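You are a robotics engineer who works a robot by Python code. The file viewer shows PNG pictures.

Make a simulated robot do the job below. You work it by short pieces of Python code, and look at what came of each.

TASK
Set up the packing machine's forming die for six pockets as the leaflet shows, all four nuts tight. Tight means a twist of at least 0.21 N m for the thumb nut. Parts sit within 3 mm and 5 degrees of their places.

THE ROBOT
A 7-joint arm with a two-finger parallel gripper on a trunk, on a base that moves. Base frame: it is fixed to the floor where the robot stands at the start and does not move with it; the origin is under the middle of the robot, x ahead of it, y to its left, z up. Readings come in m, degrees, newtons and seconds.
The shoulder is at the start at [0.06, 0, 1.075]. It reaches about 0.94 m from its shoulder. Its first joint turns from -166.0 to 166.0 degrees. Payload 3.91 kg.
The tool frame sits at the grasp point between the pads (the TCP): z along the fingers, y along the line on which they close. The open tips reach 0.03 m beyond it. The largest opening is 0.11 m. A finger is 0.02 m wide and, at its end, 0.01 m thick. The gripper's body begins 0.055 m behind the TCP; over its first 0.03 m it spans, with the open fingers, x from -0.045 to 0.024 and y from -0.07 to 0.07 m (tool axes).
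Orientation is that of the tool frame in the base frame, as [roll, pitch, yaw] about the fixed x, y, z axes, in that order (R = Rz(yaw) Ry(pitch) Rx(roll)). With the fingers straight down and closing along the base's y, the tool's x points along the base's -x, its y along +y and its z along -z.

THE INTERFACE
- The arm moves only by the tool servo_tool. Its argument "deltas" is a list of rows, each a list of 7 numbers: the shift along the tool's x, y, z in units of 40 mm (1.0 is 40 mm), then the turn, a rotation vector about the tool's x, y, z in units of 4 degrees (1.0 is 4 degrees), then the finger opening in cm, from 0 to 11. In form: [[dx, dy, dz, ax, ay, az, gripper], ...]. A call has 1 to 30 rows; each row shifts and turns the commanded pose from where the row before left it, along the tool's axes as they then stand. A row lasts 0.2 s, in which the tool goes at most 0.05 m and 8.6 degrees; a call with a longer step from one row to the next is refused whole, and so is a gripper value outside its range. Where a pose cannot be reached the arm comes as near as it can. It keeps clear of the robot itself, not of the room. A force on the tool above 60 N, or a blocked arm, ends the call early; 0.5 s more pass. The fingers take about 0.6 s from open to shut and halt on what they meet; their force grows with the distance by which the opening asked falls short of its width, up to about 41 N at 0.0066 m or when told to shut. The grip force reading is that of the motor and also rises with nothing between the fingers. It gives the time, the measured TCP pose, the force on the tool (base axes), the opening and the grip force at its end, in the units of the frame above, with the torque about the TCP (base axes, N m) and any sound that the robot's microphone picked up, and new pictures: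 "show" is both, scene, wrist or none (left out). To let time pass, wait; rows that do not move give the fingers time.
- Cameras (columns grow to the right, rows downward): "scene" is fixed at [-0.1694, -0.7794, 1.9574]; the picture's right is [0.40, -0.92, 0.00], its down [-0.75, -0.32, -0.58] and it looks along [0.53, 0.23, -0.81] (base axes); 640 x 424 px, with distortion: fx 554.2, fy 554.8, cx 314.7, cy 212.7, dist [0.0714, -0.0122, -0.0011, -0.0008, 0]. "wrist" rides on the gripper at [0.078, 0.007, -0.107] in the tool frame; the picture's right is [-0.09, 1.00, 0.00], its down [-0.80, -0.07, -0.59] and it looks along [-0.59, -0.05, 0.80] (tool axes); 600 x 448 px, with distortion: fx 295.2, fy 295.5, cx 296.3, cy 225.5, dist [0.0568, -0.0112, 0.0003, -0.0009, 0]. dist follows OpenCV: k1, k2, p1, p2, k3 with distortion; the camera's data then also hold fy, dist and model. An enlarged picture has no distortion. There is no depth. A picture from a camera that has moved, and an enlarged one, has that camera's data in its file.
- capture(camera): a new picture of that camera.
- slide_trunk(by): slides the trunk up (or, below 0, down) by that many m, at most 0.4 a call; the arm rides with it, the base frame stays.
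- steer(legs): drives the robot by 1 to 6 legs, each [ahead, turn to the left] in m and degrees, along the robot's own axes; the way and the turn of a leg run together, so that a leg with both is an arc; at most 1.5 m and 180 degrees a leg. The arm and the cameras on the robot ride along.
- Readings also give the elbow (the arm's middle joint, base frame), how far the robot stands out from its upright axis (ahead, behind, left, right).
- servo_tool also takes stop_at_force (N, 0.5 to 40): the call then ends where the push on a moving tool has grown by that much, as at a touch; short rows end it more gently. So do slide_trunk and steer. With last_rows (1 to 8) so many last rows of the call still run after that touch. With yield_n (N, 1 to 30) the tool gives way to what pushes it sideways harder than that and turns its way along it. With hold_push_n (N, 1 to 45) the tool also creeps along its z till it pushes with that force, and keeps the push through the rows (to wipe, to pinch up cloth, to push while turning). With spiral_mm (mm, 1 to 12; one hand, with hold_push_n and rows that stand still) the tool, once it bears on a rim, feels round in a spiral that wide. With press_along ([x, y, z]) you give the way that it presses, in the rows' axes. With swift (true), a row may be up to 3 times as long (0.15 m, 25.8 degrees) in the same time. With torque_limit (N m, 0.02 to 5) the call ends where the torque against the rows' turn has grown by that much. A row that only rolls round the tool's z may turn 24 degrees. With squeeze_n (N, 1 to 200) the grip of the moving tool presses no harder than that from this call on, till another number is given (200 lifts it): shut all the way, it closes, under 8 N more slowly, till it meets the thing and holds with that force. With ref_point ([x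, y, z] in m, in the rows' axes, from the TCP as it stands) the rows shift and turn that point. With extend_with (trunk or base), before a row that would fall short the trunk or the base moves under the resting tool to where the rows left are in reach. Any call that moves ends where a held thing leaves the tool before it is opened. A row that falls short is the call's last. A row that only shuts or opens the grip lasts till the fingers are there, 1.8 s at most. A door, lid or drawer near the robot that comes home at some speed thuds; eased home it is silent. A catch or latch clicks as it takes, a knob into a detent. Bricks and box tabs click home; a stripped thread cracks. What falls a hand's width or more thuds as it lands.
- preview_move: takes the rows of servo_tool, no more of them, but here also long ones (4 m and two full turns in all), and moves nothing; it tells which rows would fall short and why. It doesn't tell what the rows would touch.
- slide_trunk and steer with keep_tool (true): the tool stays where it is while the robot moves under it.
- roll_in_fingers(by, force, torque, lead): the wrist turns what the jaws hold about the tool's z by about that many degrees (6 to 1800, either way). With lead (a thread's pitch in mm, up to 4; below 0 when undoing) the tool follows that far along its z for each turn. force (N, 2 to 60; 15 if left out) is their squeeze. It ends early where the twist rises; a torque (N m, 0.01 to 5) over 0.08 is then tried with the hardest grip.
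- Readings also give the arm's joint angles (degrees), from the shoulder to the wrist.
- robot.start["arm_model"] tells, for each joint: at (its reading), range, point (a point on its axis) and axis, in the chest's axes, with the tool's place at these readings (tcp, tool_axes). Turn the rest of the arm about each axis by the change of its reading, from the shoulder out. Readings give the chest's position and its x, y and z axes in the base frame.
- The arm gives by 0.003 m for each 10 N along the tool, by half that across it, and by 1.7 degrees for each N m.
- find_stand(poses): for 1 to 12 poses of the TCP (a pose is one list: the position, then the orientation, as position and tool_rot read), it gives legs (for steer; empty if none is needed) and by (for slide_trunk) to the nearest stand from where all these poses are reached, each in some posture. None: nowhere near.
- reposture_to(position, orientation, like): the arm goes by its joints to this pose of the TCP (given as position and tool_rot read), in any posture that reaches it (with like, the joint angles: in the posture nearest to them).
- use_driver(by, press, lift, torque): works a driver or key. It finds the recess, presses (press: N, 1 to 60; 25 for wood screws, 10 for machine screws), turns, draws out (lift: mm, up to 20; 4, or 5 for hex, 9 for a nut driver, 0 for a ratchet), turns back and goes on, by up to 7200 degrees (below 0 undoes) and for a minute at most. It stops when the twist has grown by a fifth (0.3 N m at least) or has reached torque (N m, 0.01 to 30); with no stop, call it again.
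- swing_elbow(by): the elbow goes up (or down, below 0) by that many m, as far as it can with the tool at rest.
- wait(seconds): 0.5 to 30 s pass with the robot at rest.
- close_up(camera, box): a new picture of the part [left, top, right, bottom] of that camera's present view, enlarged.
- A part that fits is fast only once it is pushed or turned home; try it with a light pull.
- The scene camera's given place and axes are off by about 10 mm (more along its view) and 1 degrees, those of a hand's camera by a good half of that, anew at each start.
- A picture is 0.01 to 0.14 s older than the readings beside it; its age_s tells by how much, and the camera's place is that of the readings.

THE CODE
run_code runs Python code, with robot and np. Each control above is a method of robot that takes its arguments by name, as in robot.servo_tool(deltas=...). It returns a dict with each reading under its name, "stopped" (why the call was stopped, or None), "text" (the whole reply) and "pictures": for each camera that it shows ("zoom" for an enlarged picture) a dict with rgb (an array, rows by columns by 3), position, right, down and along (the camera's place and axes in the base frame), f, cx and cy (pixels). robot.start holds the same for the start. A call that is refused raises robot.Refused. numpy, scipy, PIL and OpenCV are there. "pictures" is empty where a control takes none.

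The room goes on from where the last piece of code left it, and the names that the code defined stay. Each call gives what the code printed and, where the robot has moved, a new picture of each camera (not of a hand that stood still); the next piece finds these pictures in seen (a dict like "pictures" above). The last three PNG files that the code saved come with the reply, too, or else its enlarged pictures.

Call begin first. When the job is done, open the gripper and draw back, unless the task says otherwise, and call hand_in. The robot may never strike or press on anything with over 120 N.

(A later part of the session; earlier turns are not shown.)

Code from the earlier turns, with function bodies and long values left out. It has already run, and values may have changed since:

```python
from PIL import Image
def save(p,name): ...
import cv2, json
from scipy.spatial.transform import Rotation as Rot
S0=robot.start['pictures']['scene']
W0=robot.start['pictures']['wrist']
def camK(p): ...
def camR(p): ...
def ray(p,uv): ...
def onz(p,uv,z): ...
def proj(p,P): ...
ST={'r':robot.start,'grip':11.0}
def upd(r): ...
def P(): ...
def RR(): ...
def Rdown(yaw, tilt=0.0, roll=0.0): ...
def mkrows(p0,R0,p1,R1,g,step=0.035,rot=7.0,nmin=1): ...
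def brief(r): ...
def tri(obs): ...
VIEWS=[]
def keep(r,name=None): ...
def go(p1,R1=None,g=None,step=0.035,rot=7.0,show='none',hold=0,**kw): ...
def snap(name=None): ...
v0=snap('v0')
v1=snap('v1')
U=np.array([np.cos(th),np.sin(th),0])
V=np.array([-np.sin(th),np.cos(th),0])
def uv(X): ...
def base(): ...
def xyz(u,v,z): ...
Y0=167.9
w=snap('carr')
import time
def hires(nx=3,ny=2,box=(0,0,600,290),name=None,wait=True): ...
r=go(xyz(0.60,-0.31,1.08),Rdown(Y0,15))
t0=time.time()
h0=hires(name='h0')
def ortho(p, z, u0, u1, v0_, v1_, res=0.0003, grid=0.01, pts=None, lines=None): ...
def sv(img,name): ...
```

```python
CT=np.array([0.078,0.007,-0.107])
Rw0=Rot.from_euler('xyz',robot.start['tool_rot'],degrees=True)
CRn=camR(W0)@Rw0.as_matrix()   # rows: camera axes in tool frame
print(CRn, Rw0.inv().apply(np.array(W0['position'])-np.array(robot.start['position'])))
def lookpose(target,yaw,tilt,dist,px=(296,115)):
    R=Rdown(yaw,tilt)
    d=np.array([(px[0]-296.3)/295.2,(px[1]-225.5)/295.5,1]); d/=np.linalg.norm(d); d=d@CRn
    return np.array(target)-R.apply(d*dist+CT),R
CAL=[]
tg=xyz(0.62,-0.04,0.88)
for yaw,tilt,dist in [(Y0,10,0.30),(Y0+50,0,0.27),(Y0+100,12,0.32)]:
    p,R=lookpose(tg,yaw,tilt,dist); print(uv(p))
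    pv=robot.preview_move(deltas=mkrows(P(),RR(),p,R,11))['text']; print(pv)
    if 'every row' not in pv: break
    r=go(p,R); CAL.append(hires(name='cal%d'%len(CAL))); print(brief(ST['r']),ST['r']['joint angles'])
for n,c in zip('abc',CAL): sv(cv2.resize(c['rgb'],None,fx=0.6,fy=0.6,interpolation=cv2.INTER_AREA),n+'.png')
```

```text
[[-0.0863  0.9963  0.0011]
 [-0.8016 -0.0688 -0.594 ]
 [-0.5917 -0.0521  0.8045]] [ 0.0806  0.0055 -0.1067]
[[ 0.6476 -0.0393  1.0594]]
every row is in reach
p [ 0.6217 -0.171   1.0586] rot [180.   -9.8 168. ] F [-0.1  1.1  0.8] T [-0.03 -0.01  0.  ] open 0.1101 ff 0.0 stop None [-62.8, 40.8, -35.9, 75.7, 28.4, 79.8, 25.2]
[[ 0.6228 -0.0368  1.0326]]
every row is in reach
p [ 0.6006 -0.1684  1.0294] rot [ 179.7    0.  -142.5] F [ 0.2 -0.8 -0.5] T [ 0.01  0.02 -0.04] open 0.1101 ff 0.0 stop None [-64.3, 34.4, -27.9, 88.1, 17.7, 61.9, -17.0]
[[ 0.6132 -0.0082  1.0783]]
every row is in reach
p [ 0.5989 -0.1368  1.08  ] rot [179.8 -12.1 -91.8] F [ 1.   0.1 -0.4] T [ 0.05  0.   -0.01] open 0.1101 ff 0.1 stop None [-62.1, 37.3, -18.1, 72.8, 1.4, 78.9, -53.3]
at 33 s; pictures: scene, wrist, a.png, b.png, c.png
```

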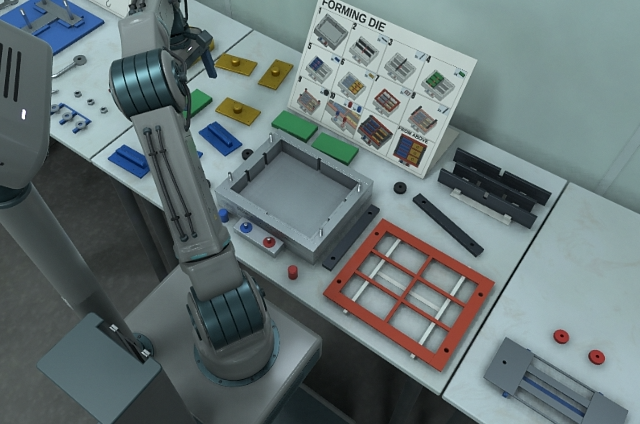

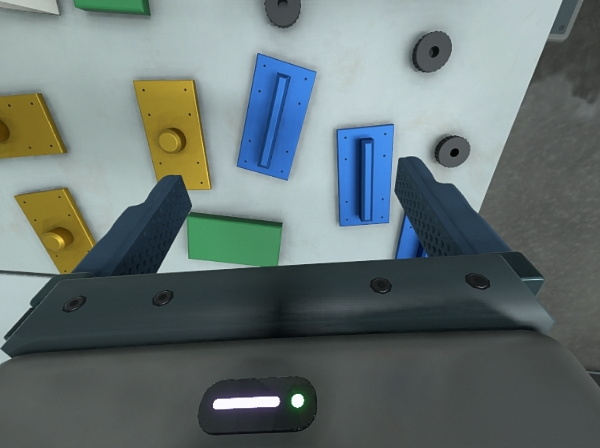

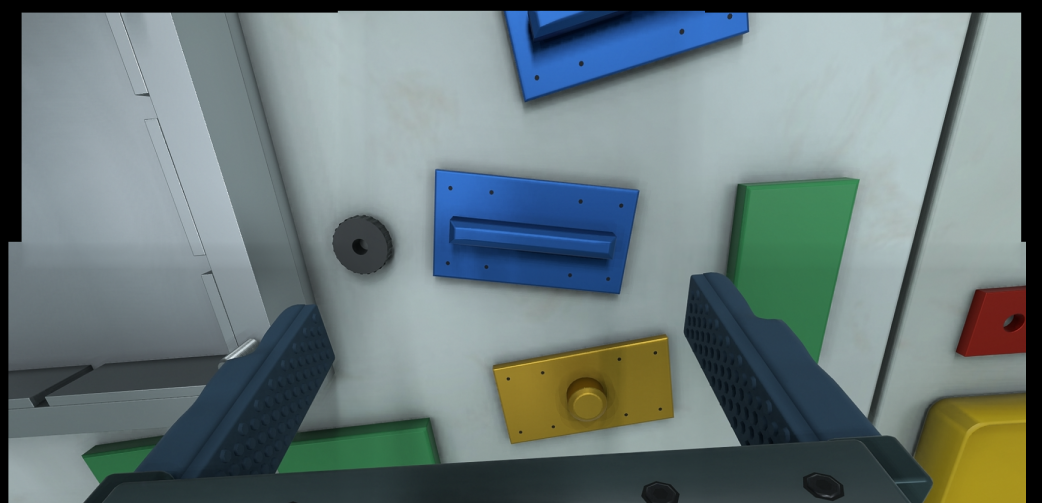

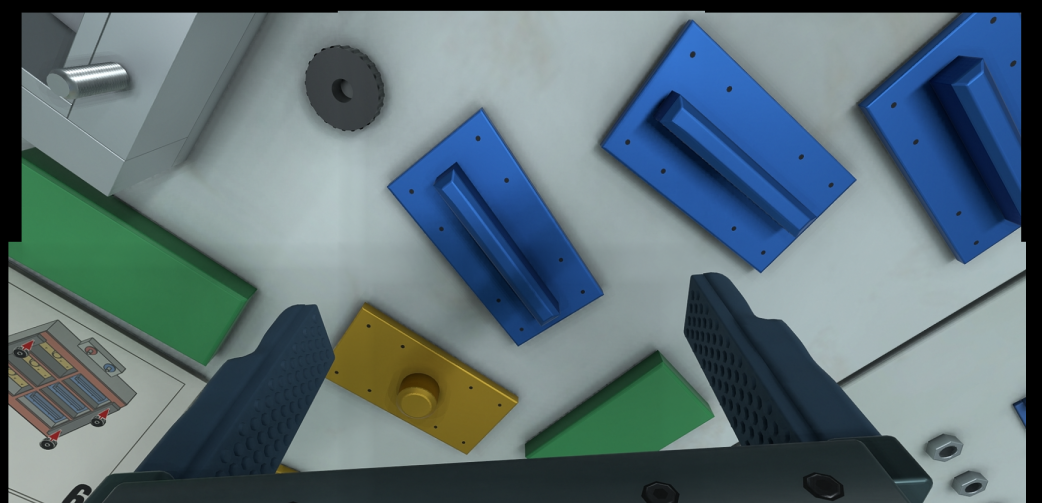

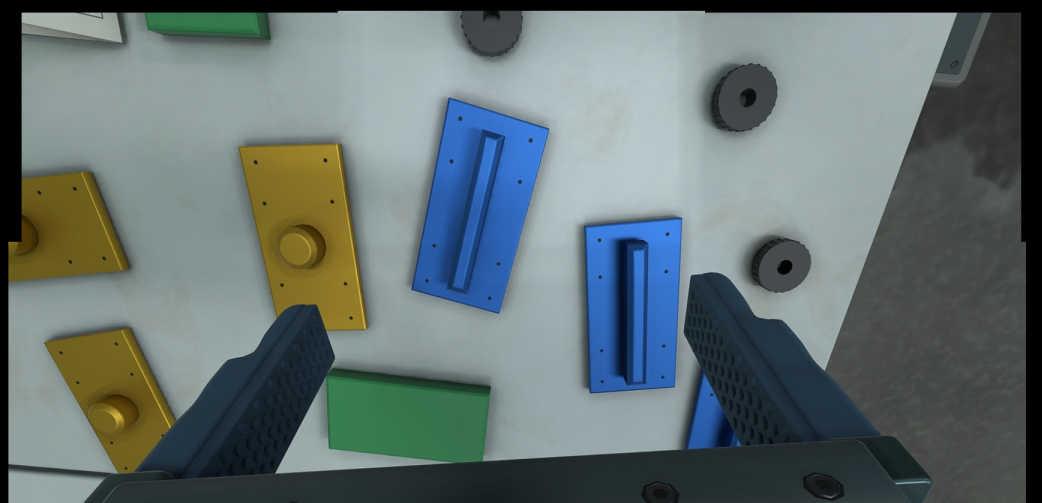

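```python
for c in CAL+[h0,v0,v1,w]:
    Rt=Rot.from_euler('xyz',c['tr'],degrees=True)
    print(Rt.inv().apply(np.array(c['position'])-c['tp']), np.degrees(Rot.from_matrix(camR(c)@Rt.as_matrix()@CRn.T).as_rotvec()))
tg=xyz(0.60,-0.02,0.88)
for yaw,tilt,dist in [(Y0+150,0,0.24),(Y0+80,-15,0.22),(Y0+10,20,0.21),(Y0-50,5,0.25),(Y0-90,0,0.30),(Y0-30,-15,0.33)]:
    p,R=lookpose(tg,yaw,tilt,dist); print(uv(p))
    pv=robot.preview_move(deltas=mkrows(P(),RR(),p,R,11))['text']
    if 'every row' not in pv: print(pv); continue
    if p[2]<0.965: print('low'); continue
    r=go(p,R); CAL.append(hires(name='cal%d'%len(CAL))); print(brief(ST['r']),ST['r']['joint angles'])
```

```text
[ 0.078   0.0051 -0.1069] [ 0.0275 -0.0069 -0.1958]
[ 0.0774  0.0066 -0.1083] [ 0.0759  0.0829 -0.1385]
[ 0.0784  0.0082 -0.1058] [ 0.1119  0.1277 -0.2761]
[ 0.0778  0.0061 -0.1052] [-0.0522  0.0081 -0.2474]
[ 0.0781  0.0066 -0.1071] [-0.0545 -0.0251 -0.0902]
[ 0.0783  0.0063 -0.1077] [ 0.0631  0.1293 -0.229 ]
[ 0.0769  0.0055 -0.1062] [-0.107   0.0951 -0.1451]
[[ 0.5897 -0.0131  1.0038]]
p [ 0.574  -0.1349  1.0027] rot [-180.    -0.3  -42.2] F [-0.7  0.5  0.8] T [ 0.    0.   -0.03] open 0.1101 ff 0.2 stop None [-52.4, 33.1, -3.7, 90.9, 2.1, 55.9, -101.2]
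[[ 0.5996 -0.0299  0.9856]]
p [ 0.5799 -0.1567  0.9855] rot [ 179.8   15.1 -112.4] F [-0.3  1.1  0.4] T [0.   0.02 0.03] open 0.1101 ff 0.1 stop None [-55.7, 29.3, -14.8, 103.5, 26.4, 38.6, -55.2]
[[ 0.6513 -0.0126  0.9622]]
low
[[ 0.6132 -0.0367  1.012 ]]
p [ 0.5916 -0.164   1.0139] rot [-180.    -5.   118.3] F [0.2 0.3 0.4] T [ 0.    0.   -0.04] open 0.1101 ff 0.0 stop None [-76.6, 40.9, -48.7, 91.0, 38.4, 65.3, 67.6]
[[ 0.6007 -0.016   1.0615]]
p [ 0.5855 -0.1417  1.0605] rot [179.6  -0.1  77.7] F [-0.5 -0.1  0. ] T [ 0.02 -0.01  0.01] open 0.1101 ff 0.0 stop None [-85.9, 44.0, -61.3, 85.6, 39.4, 73.4, 111.2]
[[0.5434 0.0144 1.08  ]]
p [ 0.5345 -0.0991  1.0808] rot [-179.9   15.1  137.7] F [-0.5 -0.2  0. ] T [0.02 0.   0.03] open 0.1101 ff 0.0 stop None [-96.8, 38.8, -55.7, 87.1, 17.8, 66.6, 72.6]
at 48 s; pictures: scene, wrist, 115_zoom.png, 116_zoom.png, 117_zoom.png
```

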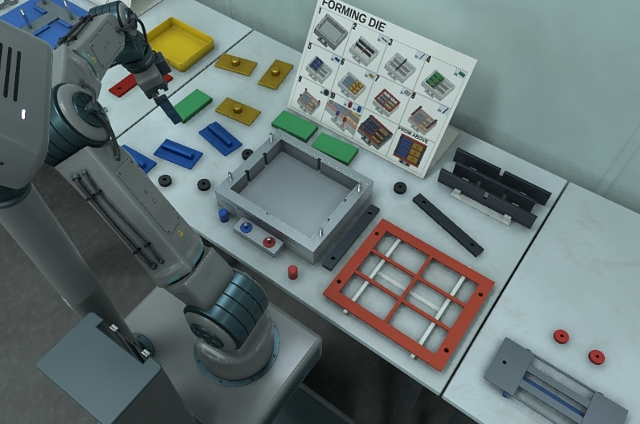

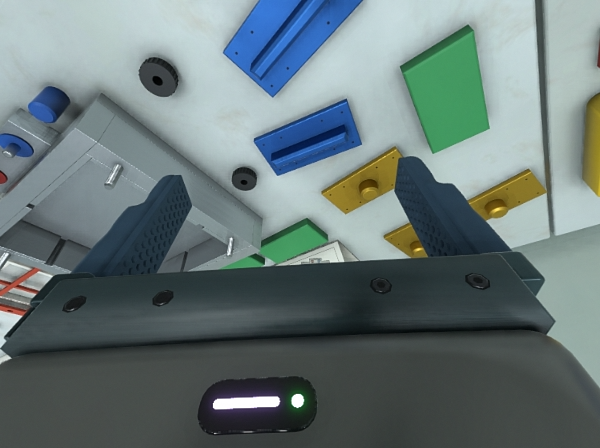

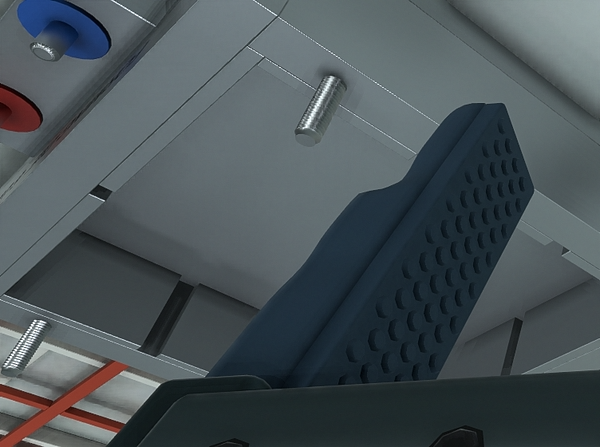

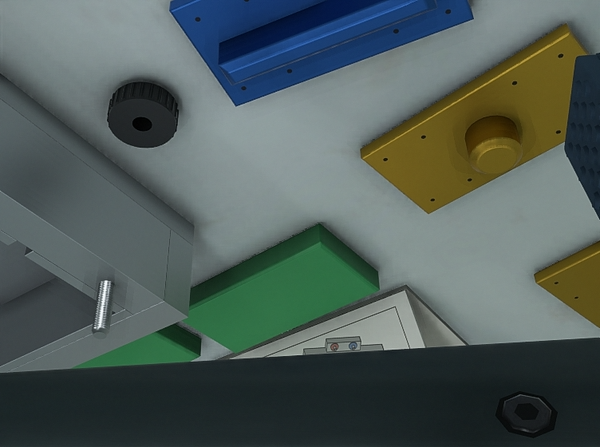

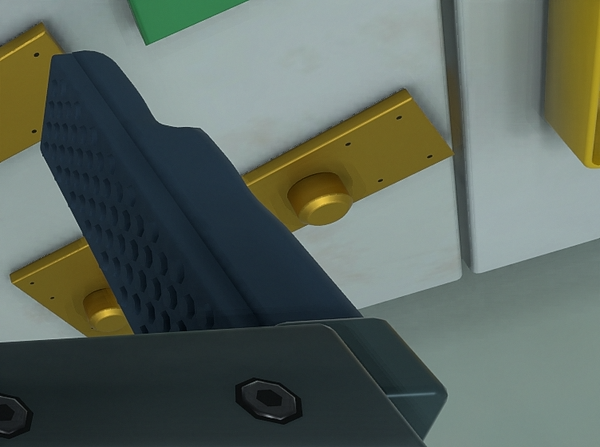

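```python
from scipy import ndimage as ndi
from scipy.optimize import least_squares
def dots(p):
    im=p['rgb']; hsv=cv2.cvtColor(im,cv2.COLOR_RGB2HSV)
    val=im.max(2).astype(np.float32)
    bg=cv2.medianBlur(im.max(2),31).astype(np.float32)
    hb=cv2.cvtColor(cv2.medianBlur(im,31),cv2.COLOR_RGB2HSV)
    col=(hb[...,1]>150)&(((hb[...,0]>15)&(hb[...,0]<32))|((hb[...,0]>100)&(hb[...,0]<118)))&(hb[...,2]>95)
    rel=val/np.maximum(bg,1)
    m=(rel<0.68)&col
    lab,n=ndi.label(m); out=[]
    for i,s in enumerate(ndi.find_objects(lab)):
        a=(lab[s]==i+1).sum(); hh=s[0].stop-s[0].start; ww=s[1].stop-s[1].start
        if a<10 or a>260 or max(hh,ww)>1.9*min(hh,ww) or a<0.55*hh*ww: continue
        y0,y1,x0,x1=s[0].start-2,s[0].stop+2,s[1].start-2,s[1].stop+2
        if y0<3 or x0<3: continue
        ring=rel[y0-2:y1+2,x0-2:x1+2].copy(); ring[2:-2,2:-2]=1
        if ring.min()<0.8: continue
        wgt=np.clip(0.85-rel[y0:y1,x0:x1],0,0.3); yy,xx=np.mgrid[y0:y1,x0:x1]
        if wgt.shape!=yy.shape: continue
        out.append([(wgt*xx).sum()/wgt.sum(),(wgt*yy).sum()/wgt.sum()])
    return np.array(out).reshape(-1,2)
CV=CAL+[h0]
allp=[]
for i,c in enumerate(CV):
    c['dots']=dots(c); X=uv(onz(c,c['dots'],0.877))
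    print(i,len(X))
    for k,x in enumerate(X): allp.append((i,k,x[0],x[1]))
allp=np.array(allp)
from scipy.cluster.hierarchy import fclusterdata
cl=fclusterdata(allp[:,2:],0.013,criterion='distance',method='complete')
tracks=[]
for c in np.unique(cl):
    m=allp[cl==c]
    if len(m)>=3 and len(set(m[:,0]))==len(m): tracks.append([(int(a),int(b)) for a,b in m[:,:2]]); print(len(m),m[:,2:].mean(0),m[:,2:].std(0))
sv(np.zeros((8,8,3),np.uint8),'a.png')
```

```text
0 19
1 29
2 34
3 16
4 25
5 20
6 25
7 23
8 8
3 [0.4719 0.0745] [0.0011 0.0015]
4 [0.4712 0.0534] [0.0022 0.0011]
3 [0.4295 0.051 ] [0.002  0.0009]
3 [0.4284 0.0737] [0.0021 0.0008]
5 [0.5111 0.0434] [0.0024 0.0016]
4 [0.5065 0.0654] [0.0025 0.0017]
4 [0.5487 0.0728] [0.0009 0.0018]
7 [0.5507 0.0497] [0.0026 0.0022]
8 [0.5591 0.0012] [0.0028 0.002 ]
8 [ 0.5631 -0.0211] [0.0028 0.002 ]
7 [ 0.5189 -0.0059] [0.0027 0.002 ]
7 [ 0.523  -0.0282] [0.0027 0.002 ]
3 [0.7571 0.047 ] [0.0018 0.0007]
6 [0.7596 0.0247] [0.0021 0.0016]
6 [0.7188 0.0199] [0.0022 0.0016]
7 [0.7167 0.043 ] [0.0023 0.0021]
7 [ 0.7661 -0.0231] [0.0027 0.0025]
5 [ 0.7693 -0.0459] [0.0031 0.0017]
7 [ 0.7254 -0.0278] [0.0028 0.0025]
8 [ 0.7277 -0.0504] [0.0028 0.0024]
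8 [0.6679 0.0139] [0.0028 0.002 ]
8 [ 0.6635 -0.0076] [0.0028 0.0027]
8 [0.6275 0.0213] [0.0028 0.002 ]
8 [ 0.6235 -0.001 ] [0.0028 0.002 ]
8 [ 0.6546 -0.0565] [0.0028 0.0024]
8 [ 0.6506 -0.0787] [0.0028 0.0024]
9 [ 0.6145 -0.0488] [0.0027 0.0025]
9 [ 0.6105 -0.0711] [0.0027 0.0025]
at 48 s; pictures: a.png
```

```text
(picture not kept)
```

```python
def campose(c,mode):
    if mode=='cam': return np.array(c['raw']['position']),camR(c['raw'])
    Rt=Rot.from_euler('xyz',c['tr'],degrees=True)
    return c['tp']+Rt.apply(CT),CRn@Rt.as_matrix().T
def bundle(mode,perview=False,fitf=False):
    X0=np.array([np.mean([onz(CV[i],[CV[i]['dots'][k]],0.877)[0] for i,k in t],0) for t in tracks])
    nv=len(CV); base_=[campose(c,mode) for c in CV]
    def res(x):
        dr=Rot.from_rotvec(x[:3]).as_matrix(); dt=x[3:6]; X=x[7:7+X0.size].reshape(-1,3); pv=x[7+X0.size:].reshape(-1,6)
        out=[]
        cams=[]
        for i,(o,R) in enumerate(base_):
            R2=dr@R; o2=o+R.T@dt
            if perview: R2=Rot.from_rotvec(pv[i,:3]).as_matrix()@R2; o2=o2+pv[i,3:]
            cams.append((o2,R2))
        for j,t in enumerate(tracks):
            for i,k in t:
                o,R=cams[i]; q=R@(X[j]-o); c=CV[i]; f=c['f']*(1+x[6])
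                out+= [q[0]/q[2]*f+c['cx']-c['dots'][k][0],q[1]/q[2]*f+c['cy']-c['dots'][k][1]]
        out=list(np.array(out)/0.4)
        out.append(x[6]/(0.02 if fitf else 1e-6))
        if perview: out+=list((pv/np.array([0.0015]*3+[0.0007]*3)).ravel())
        return np.array(out)
    x0=np.r_[np.zeros(7),X0.ravel(),np.zeros(6*nv if perview else 0)]
    s=least_squares(res,x0,x_scale=0.001,loss='soft_l1',f_scale=3)
    n=2*sum(len(t) for t in tracks)
    print(mode,perview,'rms px',0.4*np.sqrt(np.mean(s.fun[:n]**2)),'rot',np.degrees(s.x[:3]),'t',s.x[3:6]*1000,'f',s.x[6])
    X=s.x[7:7+X0.size].reshape(-1,3); print(' z',X[:,2].mean(),X[:,2].std())
    if perview: print(np.c_[np.degrees(s.x[7+X0.size:].reshape(-1,6)[:,:3]),1000*s.x[7+X0.size:].reshape(-1,6)[:,3:]])
    return s.x,X
for mode in ('cam','tool'):
    bundle(mode); xx,XX=bundle(mode,True)
bundle('cam',True,True);
sv(np.zeros((8,8,3),np.uint8),'a.png')
```

```text
cam False rms px 1.325609565042466 rot [0.5225 0.1119 0.177 ] t [ 4.0118 -0.6832  1.3438] f 1.694568821506641e-09
 z 0.8842684477535642 0.0005664863322870378
cam True rms px 0.04791815835492355 rot [0.2137 0.181  0.239 ] t [4.5065 1.6494 0.3333] f 4.297740063884529e-10
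 z 0.8852930751972237 5.428913720906704e-05
[[-0.0124 -0.0067  0.0257 -0.1866 -0.0958 -0.3695]
 [-0.0458 -0.0006  0.0353 -0.1874 -0.5113 -0.3368]
 [ 0.0092 -0.0154  0.0668  0.1694  0.3709  0.3943]
 [-0.0266  0.0227  0.0129  0.3645  0.0989  0.3969]
 [ 0.0425 -0.0016 -0.0568 -0.3629  0.2263 -0.1208]
 [-0.0445  0.0047  0.0152 -0.0897  0.1358 -0.5978]
 [ 0.0558  0.0144 -0.0781  0.0801 -0.4625  0.2015]
 [ 0.0111 -0.0086 -0.0047  0.1597  0.1013  0.2945]
 [ 0.011  -0.0088 -0.0184  0.0526  0.1186  0.1226]]
tool False rms px 1.41664086023298 rot [-0.3426  0.2973  0.2227] t [ 4.8763  6.4966 -0.6365] f -1.545588537173581e-08
 z 0.8875155198422728 0.0007212110832251152
tool True rms px 0.056786438650488574 rot [0.221  0.1991 0.1143] t [ 4.1566  3.2717 -0.8666] f 4.117145967533476e-10
 z 0.8869996605015965 9.638582901877258e-05
[[-0.0055  0.0005  0.0252 -0.4921 -0.445  -0.0631]
 [ 0.0431  0.0157  0.0392  0.5041 -0.0744  1.0342]
 [-0.0061  0.0158 -0.0546 -0.2709  0.0584 -0.0532]
 [ 0.0054 -0.0148  0.0366 -0.1808 -0.4657 -0.0403]
 [ 0.0209 -0.0808  0.0371  0.514   0.3578  0.3905]
 [ 0.0423  0.0369 -0.0946  1.0242 -0.2501 -0.7127]
 [-0.0095  0.0407 -0.0105 -0.1585  0.2667  0.3283]
 [-0.0207 -0.056   0.0401 -0.5796  0.4408 -0.4172]
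 [-0.0714  0.0383 -0.0238 -0.2674  0.1058 -0.4027]]
cam True rms px 0.0469649455943755 rot [0.2155 0.1802 0.2384] t [4.5044 1.5977 0.2573] f 0.0006137717970928969
 z 0.8852349550740787 5.588374238274787e-05
[[-0.0119 -0.0066  0.025  -0.1891 -0.0999 -0.3695]
 [-0.0453  0.0042  0.0338 -0.201  -0.5018 -0.3413]
 [ 0.0102 -0.0168  0.0653  0.1784  0.3561  0.4154]
 [-0.026   0.0231  0.0118  0.3596  0.104   0.3753]
 [ 0.0376 -0.0015 -0.0562 -0.3551  0.2333 -0.1164]
 [-0.0437  0.0041  0.0149 -0.0905  0.1235 -0.6064]
 [ 0.0564  0.0175 -0.0794  0.0915 -0.4615  0.1987]
 [ 0.0072 -0.0097 -0.0045  0.1431  0.103   0.309 ]
 [ 0.0157 -0.0142 -0.0131  0.0628  0.1259  0.1194]]
at 48 s; pictures: a.png
```

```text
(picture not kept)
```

```python
xc,XC=bundle('cam',True)
Rn=np.mean([ (camR(c['raw'])@Rot.from_euler('xyz',c['tr'],degrees=True).as_matrix()) for c in CV],0); Uu,_,Vt=np.linalg.svd(Rn); Rn=Uu@Vt
Tn=np.mean([Rot.from_euler('xyz',c['tr'],degrees=True).inv().apply(c['raw']['position']-c['tp']) for c in CV],0)
print('nominal',Rn,Tn)
CR=Rot.from_rotvec(xc[:3]).as_matrix()@Rn; CTt=Tn+Rn.T@xc[3:6]
print(CR,CTt)
def projtool(p,Xt,CR_=None,CT_=None):
    CR_=CR if CR_ is None else CR_; CT_=CTt if CT_ is None else CT_
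    q=(np.array(Xt,float).reshape(-1,3)-CT_)@CR_.T
    return np.c_[q[:,0]/q[:,2]*p['f']+p['cx'],q[:,1]/q[:,2]*p['f']+p['cy']]
zl=robot.close_up(camera='wrist',box=[110,165,230,255])['pictures']['zoom']
zr=robot.close_up(camera='wrist',box=[365,145,485,235])['pictures']['zoom']
outs=[]
for z,s in((zl,-1),(zr,1)):
    im=(255*(z['rgb']/255.)**0.6).astype(np.uint8).copy(); im=cv2.resize(im,None,fx=1.5,fy=1.5,interpolation=cv2.INTER_CUBIC)
    q=(projtool(z,[[0.01,s*0.055,-0.02],[0.01,s*0.055,0.03],[-0.01,s*0.055,0.03],[-0.01,s*0.055,-0.02]])+0.5)*1.5-0.5
    print(q)
    cv2.polylines(im,[np.round(q*16).astype(np.int32)],False,(255,0,0),1,cv2.LINE_AA,4); outs.append(im)
sv(np.hstack(outs),'a.png')
```

```text
cam True rms px 0.04791815835492355 rot [0.2137 0.181  0.239 ] t [4.5065 1.6494 0.3333] f 4.297740063884529e-10
 z 0.8852930751972237 5.428913720906704e-05
[[-0.0124 -0.0067  0.0257 -0.1866 -0.0958 -0.3695]
 [-0.0458 -0.0006  0.0353 -0.1874 -0.5113 -0.3368]
 [ 0.0092 -0.0154  0.0668  0.1694  0.3709  0.3943]
 [-0.0266  0.0227  0.0129  0.3645  0.0989  0.3969]
 [ 0.0425 -0.0016 -0.0568 -0.3629  0.2263 -0.1208]
 [-0.0445  0.0047  0.0152 -0.0897  0.1358 -0.5978]
 [ 0.0558  0.0144 -0.0781  0.0801 -0.4625  0.2015]
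 [ 0.0111 -0.0086 -0.0047  0.1597  0.1013  0.2945]
 [ 0.011  -0.0088 -0.0184  0.0526  0.1186  0.1226]]
nominal [[-0.0891  0.996   0.0002]
 [-0.8008 -0.0715 -0.5947]
 [-0.5923 -0.0531  0.8039]] [ 0.0778  0.0066 -0.1066]
[[-0.0876  0.9961  0.0052]
 [-0.7989 -0.0672 -0.5977]
 [-0.595  -0.0565  0.8017]] [ 0.0759  0.0109 -0.1073]
[[215.1388 545.5754]
 [524.0068  88.6319]
 [609.2665 329.0175]
 [357.2325 819.5961]]
[[539.4854 546.8967]
 [259.4342 110.5139]
 [226.9032 370.0472]
 [467.8549 850.3646]]
at 48 s; pictures: a.png
```

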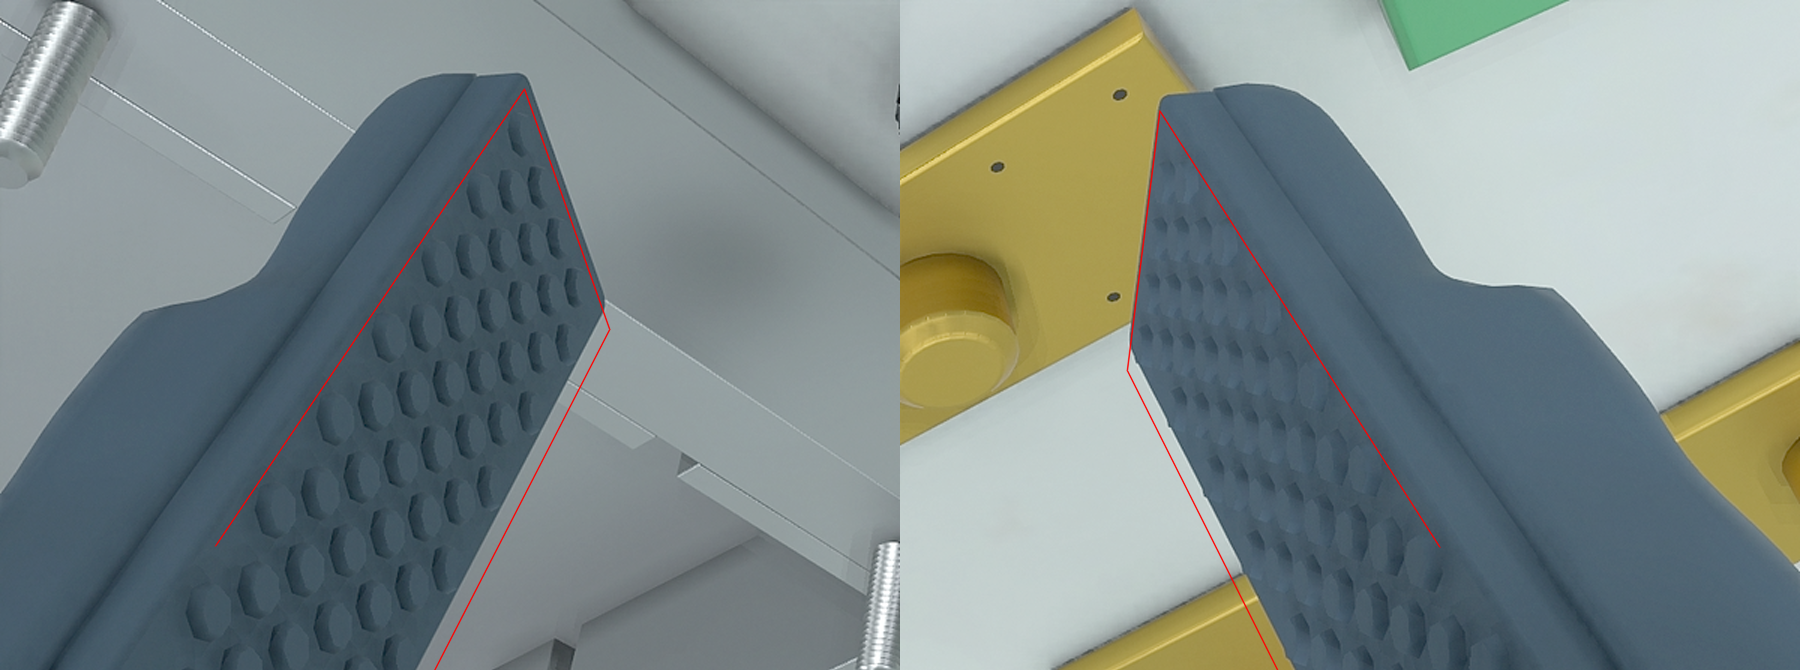

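```python
def padrect(z,y,res=0.00005):
    xs=np.arange(-0.014,0.014,res); zs=np.arange(0.034,-0.012,-res)
    ZZ,XX_=np.meshgrid(zs,xs,indexing='ij')
    q=projtool(z,np.c_[XX_.ravel(),np.full(XX_.size,y),ZZ.ravel()]).reshape(*ZZ.shape,2).astype(np.float32)
    im=cv2.remap(z['rgb'],q[...,0],q[...,1],cv2.INTER_CUBIC)
    im=(255*np.clip(im/130.,0,1)**0.8).astype(np.uint8)
    for x in (-0.01,0,0.01): cv2.line(im,(int(round((x+0.014)/res)),0),(int(round((x+0.014)/res)),len(zs)),(255,0,0),1)
    for zz in (0.03,0.02,0.01,0): cv2.line(im,(0,int(round((0.034-zz)/res))),(len(xs),int(round((0.034-zz)/res))),(255,0,0),1)
    return im
zl=robot.close_up(camera='wrist',box=[80,170,230,282])['pictures']['zoom']
zr=robot.close_up(camera='wrist',box=[370,150,520,262])['pictures']['zoom']
sv(np.hstack([padrect(zl,-0.055),padrect(zr,0.055)]),'a.png')
```

```text
at 48 s; pictures: a.png
```

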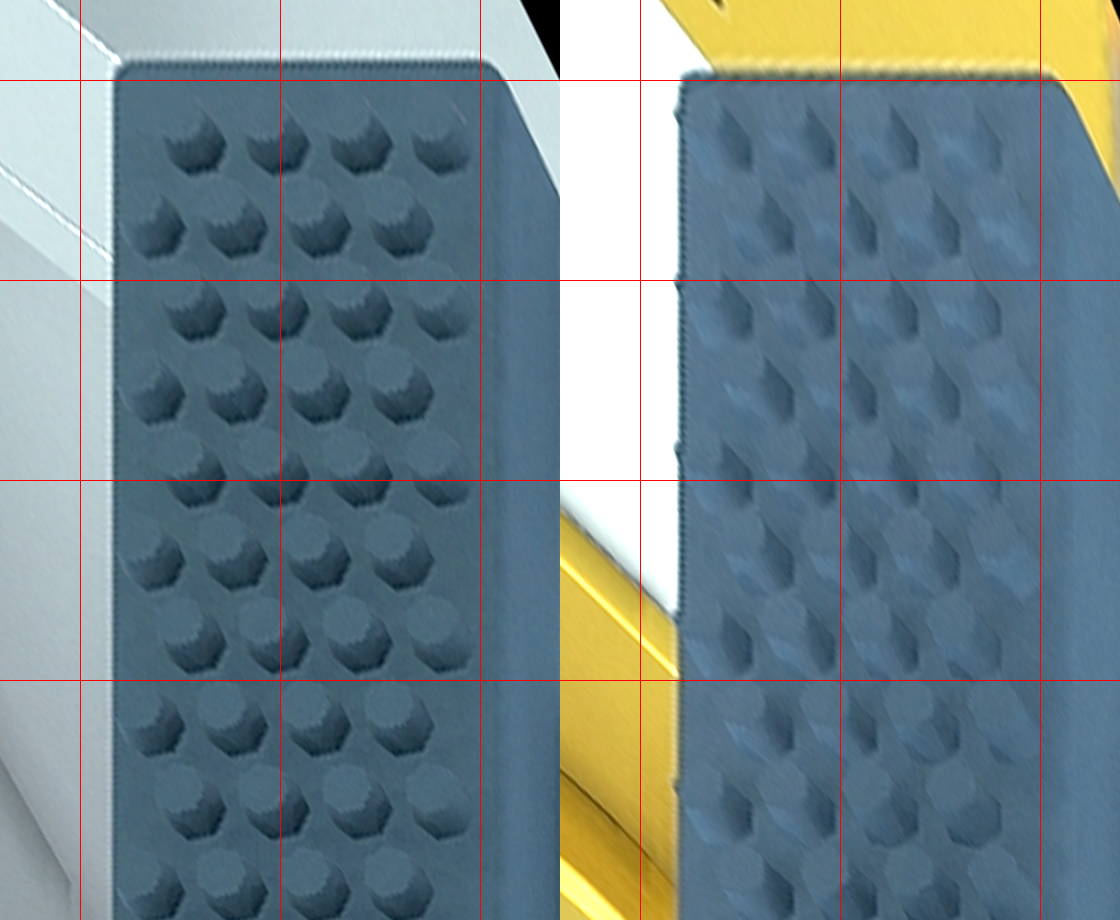

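```python
def grip(g,n=1,**kw):
    ST['grip']=g
    return upd(robot.servo_tool(deltas=[[0,0,0,0,0,0,g]]*n,show='none',**kw))
FG=[]
for g,bl in [(8,None),(4,None),(1,None)]:
    r=grip(g,3); r=upd(robot.wait(seconds=0.5)); o=r['opening']
    zz=[]
    for s in (-1,1):
        q=projtool(dict(f=295.2,cx=296.3,cy=225.5),[[0.005,s*(o/2+0.003),0.02]])[0]
        zz.append(robot.close_up(camera='wrist',box=[int(q[0]-50),int(q[1]-37),int(q[0]+50),int(q[1]+38)])['pictures']['zoom'])
    FG.append((o,zz)); print(o)
sv(np.vstack([np.hstack([(255*(z['rgb'][:440,:590]/255.)**0.6).astype(np.uint8) for z in zz]) for o,zz in FG]),'a.png')
```

```text
0.0802
0.0402
0.0102
at 53 s; pictures: scene, wrist, a.png
```

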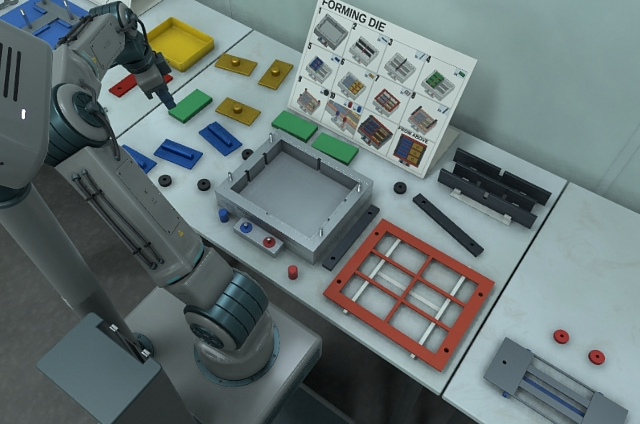

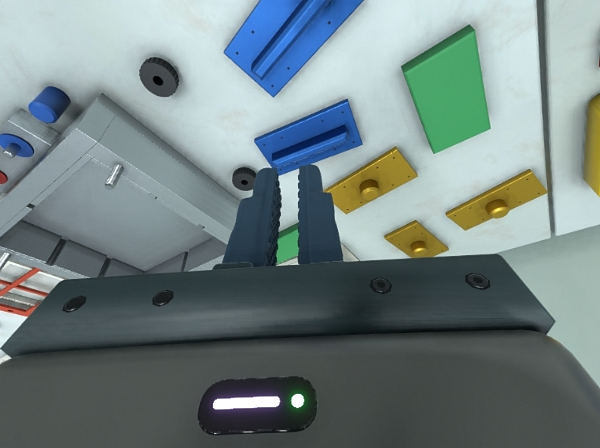

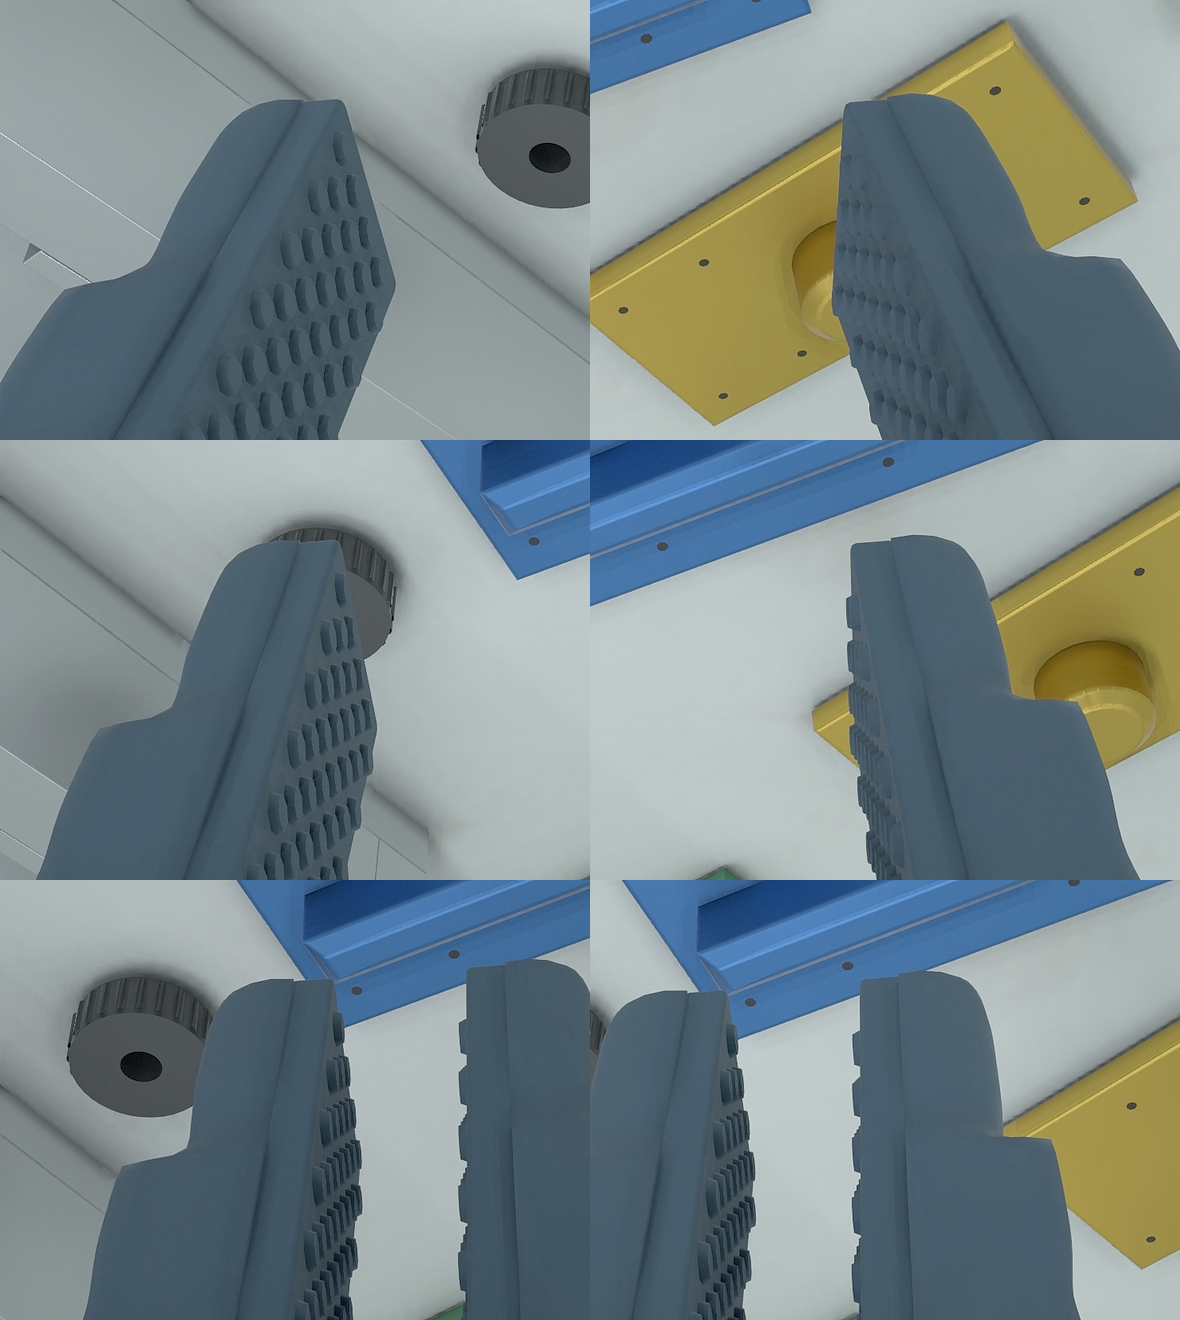

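```python
ob={0:[((302,99),(298,96)),((301,101),(300,97)),((294,99),(308,94))],1:[((66,290),(529,259)),((100,288),(487,262)),((121,286),(461,259))]}
def resf(x):
    CR_=CR@Rot.from_rotvec([x[7],0,x[8]]).as_matrix(); out=[]
    for k in (0,1):
        for (o,zz),o2 in zip(FG,ob[k]):
            for s,z,q in zip((-1,1),zz,o2):
                out+=list((projtool(z,[[x[3*k],s*(o/2+x[3*k+1]),x[3*k+2]]],CR_,CTt+[0,x[6],0])[0]-q)/(1 if k==0 else 2))
    return np.array(out)
s=least_squares(resf,[0.01,0.004,0.03,0.01,0.014,0.0,0,0,0],x_scale=0.001); print(s.x[:7]*1000,np.degrees(s.x[7:]),s.fun)
s=least_squares(lambda x:resf(np.r_[x,0,0]),[0.01,0.004,0.03,0.01,0.014,0.0,0],x_scale=0.001); print(s.x*1000,s.fun)
```

```text
[10.7106  3.8972 31.4273 10.1303 14.5091  3.288   0.7826] [-0.2921 -0.1259] [ 0.5299  0.5595 -0.283   0.1892 -1.1586 -0.699   0.499   0.6142  0.4055 -0.4178 -0.3428 -0.2316  0.3602 -0.2294  0.4791 -0.2044 -0.1593  0.3649 -0.0992
 -0.1706  0.1357  0.1488 -0.1235  0.0614]
[10.6056  3.9197 31.6559 10.2606 14.4033  3.0822 -0.0678] [ 0.0558  0.6887 -1.1386  0.1599 -1.2721 -0.64    0.4373  0.5664  0.351  -0.3951 -0.0475 -0.275  -0.0108  0.0707  0.7498 -0.4937  0.334   0.5062  0.3016
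 -0.3655  1.1496  0.1797  0.2173 -0.0529]
at 53 s; pictures: none, as the robot has not moved
```

```python
def toolpose(c,wc=0.6):
    Rt=Rot.from_euler('xyz',c['tr'],degrees=True)
    Rc=Rot.from_matrix(camR(c['raw']).T@Rn); pc=c['raw']['position']-Rc.apply(Tn)
    R=Rt*Rot.from_rotvec((Rt.inv()*Rc).as_rotvec()*wc)
    return c['tp']*(1-wc)+pc*wc,R
def bundle2(wc,Tpr=np.array([0.0752,0.0109,-0.1090]),sig=np.array([0.0003,0.0004,0.0005])):
    X0=XC.copy(); tps=[toolpose(c,wc) for c in CV]
    def res(x):
        CR_=Rot.from_rotvec(x[:3]).as_matrix()@Rn; T=x[3:6]; X=x[6:6+X0.size].reshape(-1,3); pv=x[6+X0.size:].reshape(-1,6)
        cams=[]
        for i,(p,R) in enumerate(tps):
            R2=(Rot.from_rotvec(pv[i,:3])*R).as_matrix(); cams.append((p+pv[i,3:]+R2@T,CR_@R2.T))
        out=[]
        for j,t in enumerate(tracks):
            for i,k in t:
                o,R=cams[i]; q=R@(X[j]-o); c=CV[i]; f=c['f']
                out+= [q[0]/q[2]*f+c['cx']-c['dots'][k][0],q[1]/q[2]*f+c['cy']-c['dots'][k][1]]
        out=list(np.array(out)/0.1)
        out+=list((pv/np.array([0.001]*3+[0.0004]*3)).ravel()); out+=list((T-Tpr)/sig)
        # corner of the finger seen at a fixed ray
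        out+=list((CR_@(np.array([0.01,0,0.03])-T)-QF)/np.array([0.0002,0.0003,0.0006]))
        return np.array(out)
    s=least_squares(res,np.r_[np.zeros(3),Tpr,X0.ravel(),np.zeros(6*len(CV))],x_scale=0.001)
    pv=s.x[6+X0.size:].reshape(-1,6); X=s.x[6:6+X0.size].reshape(-1,3)
    print(wc,'cost',s.cost,'rot',np.degrees(s.x[:3]),'T',s.x[3:6]*1000,'z',X[:,2].mean(),'pv',np.degrees(pv[:,:3].std(0)),pv[:,3:].std(0)*1000,'tilt',np.degrees(np.linalg.lstsq(np.c_[X[:,:2],np.ones(len(X))],X[:,2],rcond=None)[0][:2]))
    return s.x,X
QF=CR@(np.array([0.0107,0.0,0.0317])-CTt)
for wc in (0,0.5,0.75,1.0): xb,XB=bundle2(wc)
```

```text
0 cost 66.84754032758212 rot [0.1809 0.107  0.3342] T [  75.4248   10.8881 -109.2272] z 0.8868060029512304 pv [0.0385 0.0346 0.0682] [0.5358 0.436  0.5828] tilt [-0.0587 -0.0374]
0.5 cost 42.24583596544079 rot [0.1908 0.1093 0.3277] T [  75.5179   10.8372 -109.0997] z 0.8868853151216011 pv [0.0295 0.0209 0.0375] [0.2731 0.2694 0.3195] tilt [-0.0423 -0.0455]
0.75 cost 42.58510603684803 rot [0.1957 0.1105 0.3244] T [  75.5645   10.8116 -109.0359] z 0.8869241994372068 pv [0.0406 0.0213 0.0329] [0.2698 0.2672 0.2999] tilt [-0.0341 -0.0496]
1.0 cost 51.353037757964806 rot [0.2007 0.1116 0.3212] T [  75.6111   10.786  -108.972 ] z 0.8869625704483618 pv [0.0561 0.0272 0.0402] [0.375  0.3295 0.3858] tilt [-0.0259 -0.0536]
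at 53 s; pictures: none, as the robot has not moved
```

```python
xb,XB=bundle2(0.6)
CR=Rot.from_rotvec(xb[:3]).as_matrix()@Rn; CTt=xb[3:6].copy()
def fix(c):
    if 'raw' not in c: c['raw']={k_:np.array(c[k_],float) for k_ in ('position','right','down','along')}
    p,R=toolpose(c,0.6); c['P']=p; c['R']=R
    M=CR@R.as_matrix().T
    c['position']=p+R.apply(CTt); c['right'],c['down'],c['along']=M
    return c
for c in CV+VIEWS: fix(c)
_h=hires
def HR(**k): return fix(_h(**k))
def SN(name=None): return fix(snap(name))
def ZM(box,wait=True):
    if wait: upd(robot.wait(seconds=0.5))
    c=dict(robot.close_up(camera='wrist',box=[int(round(b)) for b in box])['pictures']['zoom']); c['tp']=P(); c['tr']=np.array(ST['r']['tool_rot'],float); return fix(c)
def safe_go(p,R,g=None,**k):
    pv=robot.preview_move(deltas=mkrows(P(),RR(),p,R,ST['grip'],0.12,20))['text']
    if 'every row' not in pv: raise RuntimeError(pv)
    return go(p,R,g,**k)
DV=[]
grip(11)
tg=xyz(0.59,-0.305,0.92)
for yaw,tilt,dist in [(Y0,18,0.33),(Y0-90,15,0.33),(Y0+90,15,0.33)]:
    p,R=lookpose(tg,yaw,tilt,dist,(296,130)); print(uv(p))
    if yaw>Y0+10: safe_go(P(),Rdown(Y0,0))
    r=safe_go(p,R); DV.append(HR()); print(brief(ST['r']),ST['r']['joint angles'])
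for n,c in zip('abc',DV): save(c,n+'.png')
```

```text
0.6 cost 41.37019616170379 rot [0.1928 0.1098 0.3263] T [  75.5365   10.8269 -109.0742] z 0.8869009304335976 pv [0.0331 0.0203 0.0342] [0.2559 0.2598 0.2978] tilt [-0.0391 -0.0471]
[[ 0.6285 -0.3023  1.124 ]]
p [ 0.5536 -0.4274  1.1251] rot [-179.9  -18.3  168.1] F [-0.1  0.  -1. ] T [-0.02  0.    0.03] open 0.1097 ff 0.1 stop None [-55.4, 23.0, -51.3, 97.8, 18.9, 86.8, -0.5]
[[ 0.5927 -0.3328  1.1257]]
p [ 0.5091 -0.449   1.124 ] rot [179.9 -14.9  78. ] F [0.9 0.6 0.9] T [ 0.01 -0.02 -0.02] open 0.1097 ff 0.0 stop None [-82.0, -2.5, -72.7, 119.1, 14.3, 59.9, 92.6]
[[ 0.5873 -0.2772  1.1257]]
p [ 0.5169 -0.3932  1.1264] rot [ 179.8  -14.8 -102.1] F [ 0.2 -0.9  1.2] T [0.01 0.   0.02] open 0.1097 ff 0.1 stop None [-78.1, 10.1, -52.8, 110.3, -5.7, 70.3, -61.9]
at 67 s; pictures: scene, wrist, a.png, b.png, c.png
```

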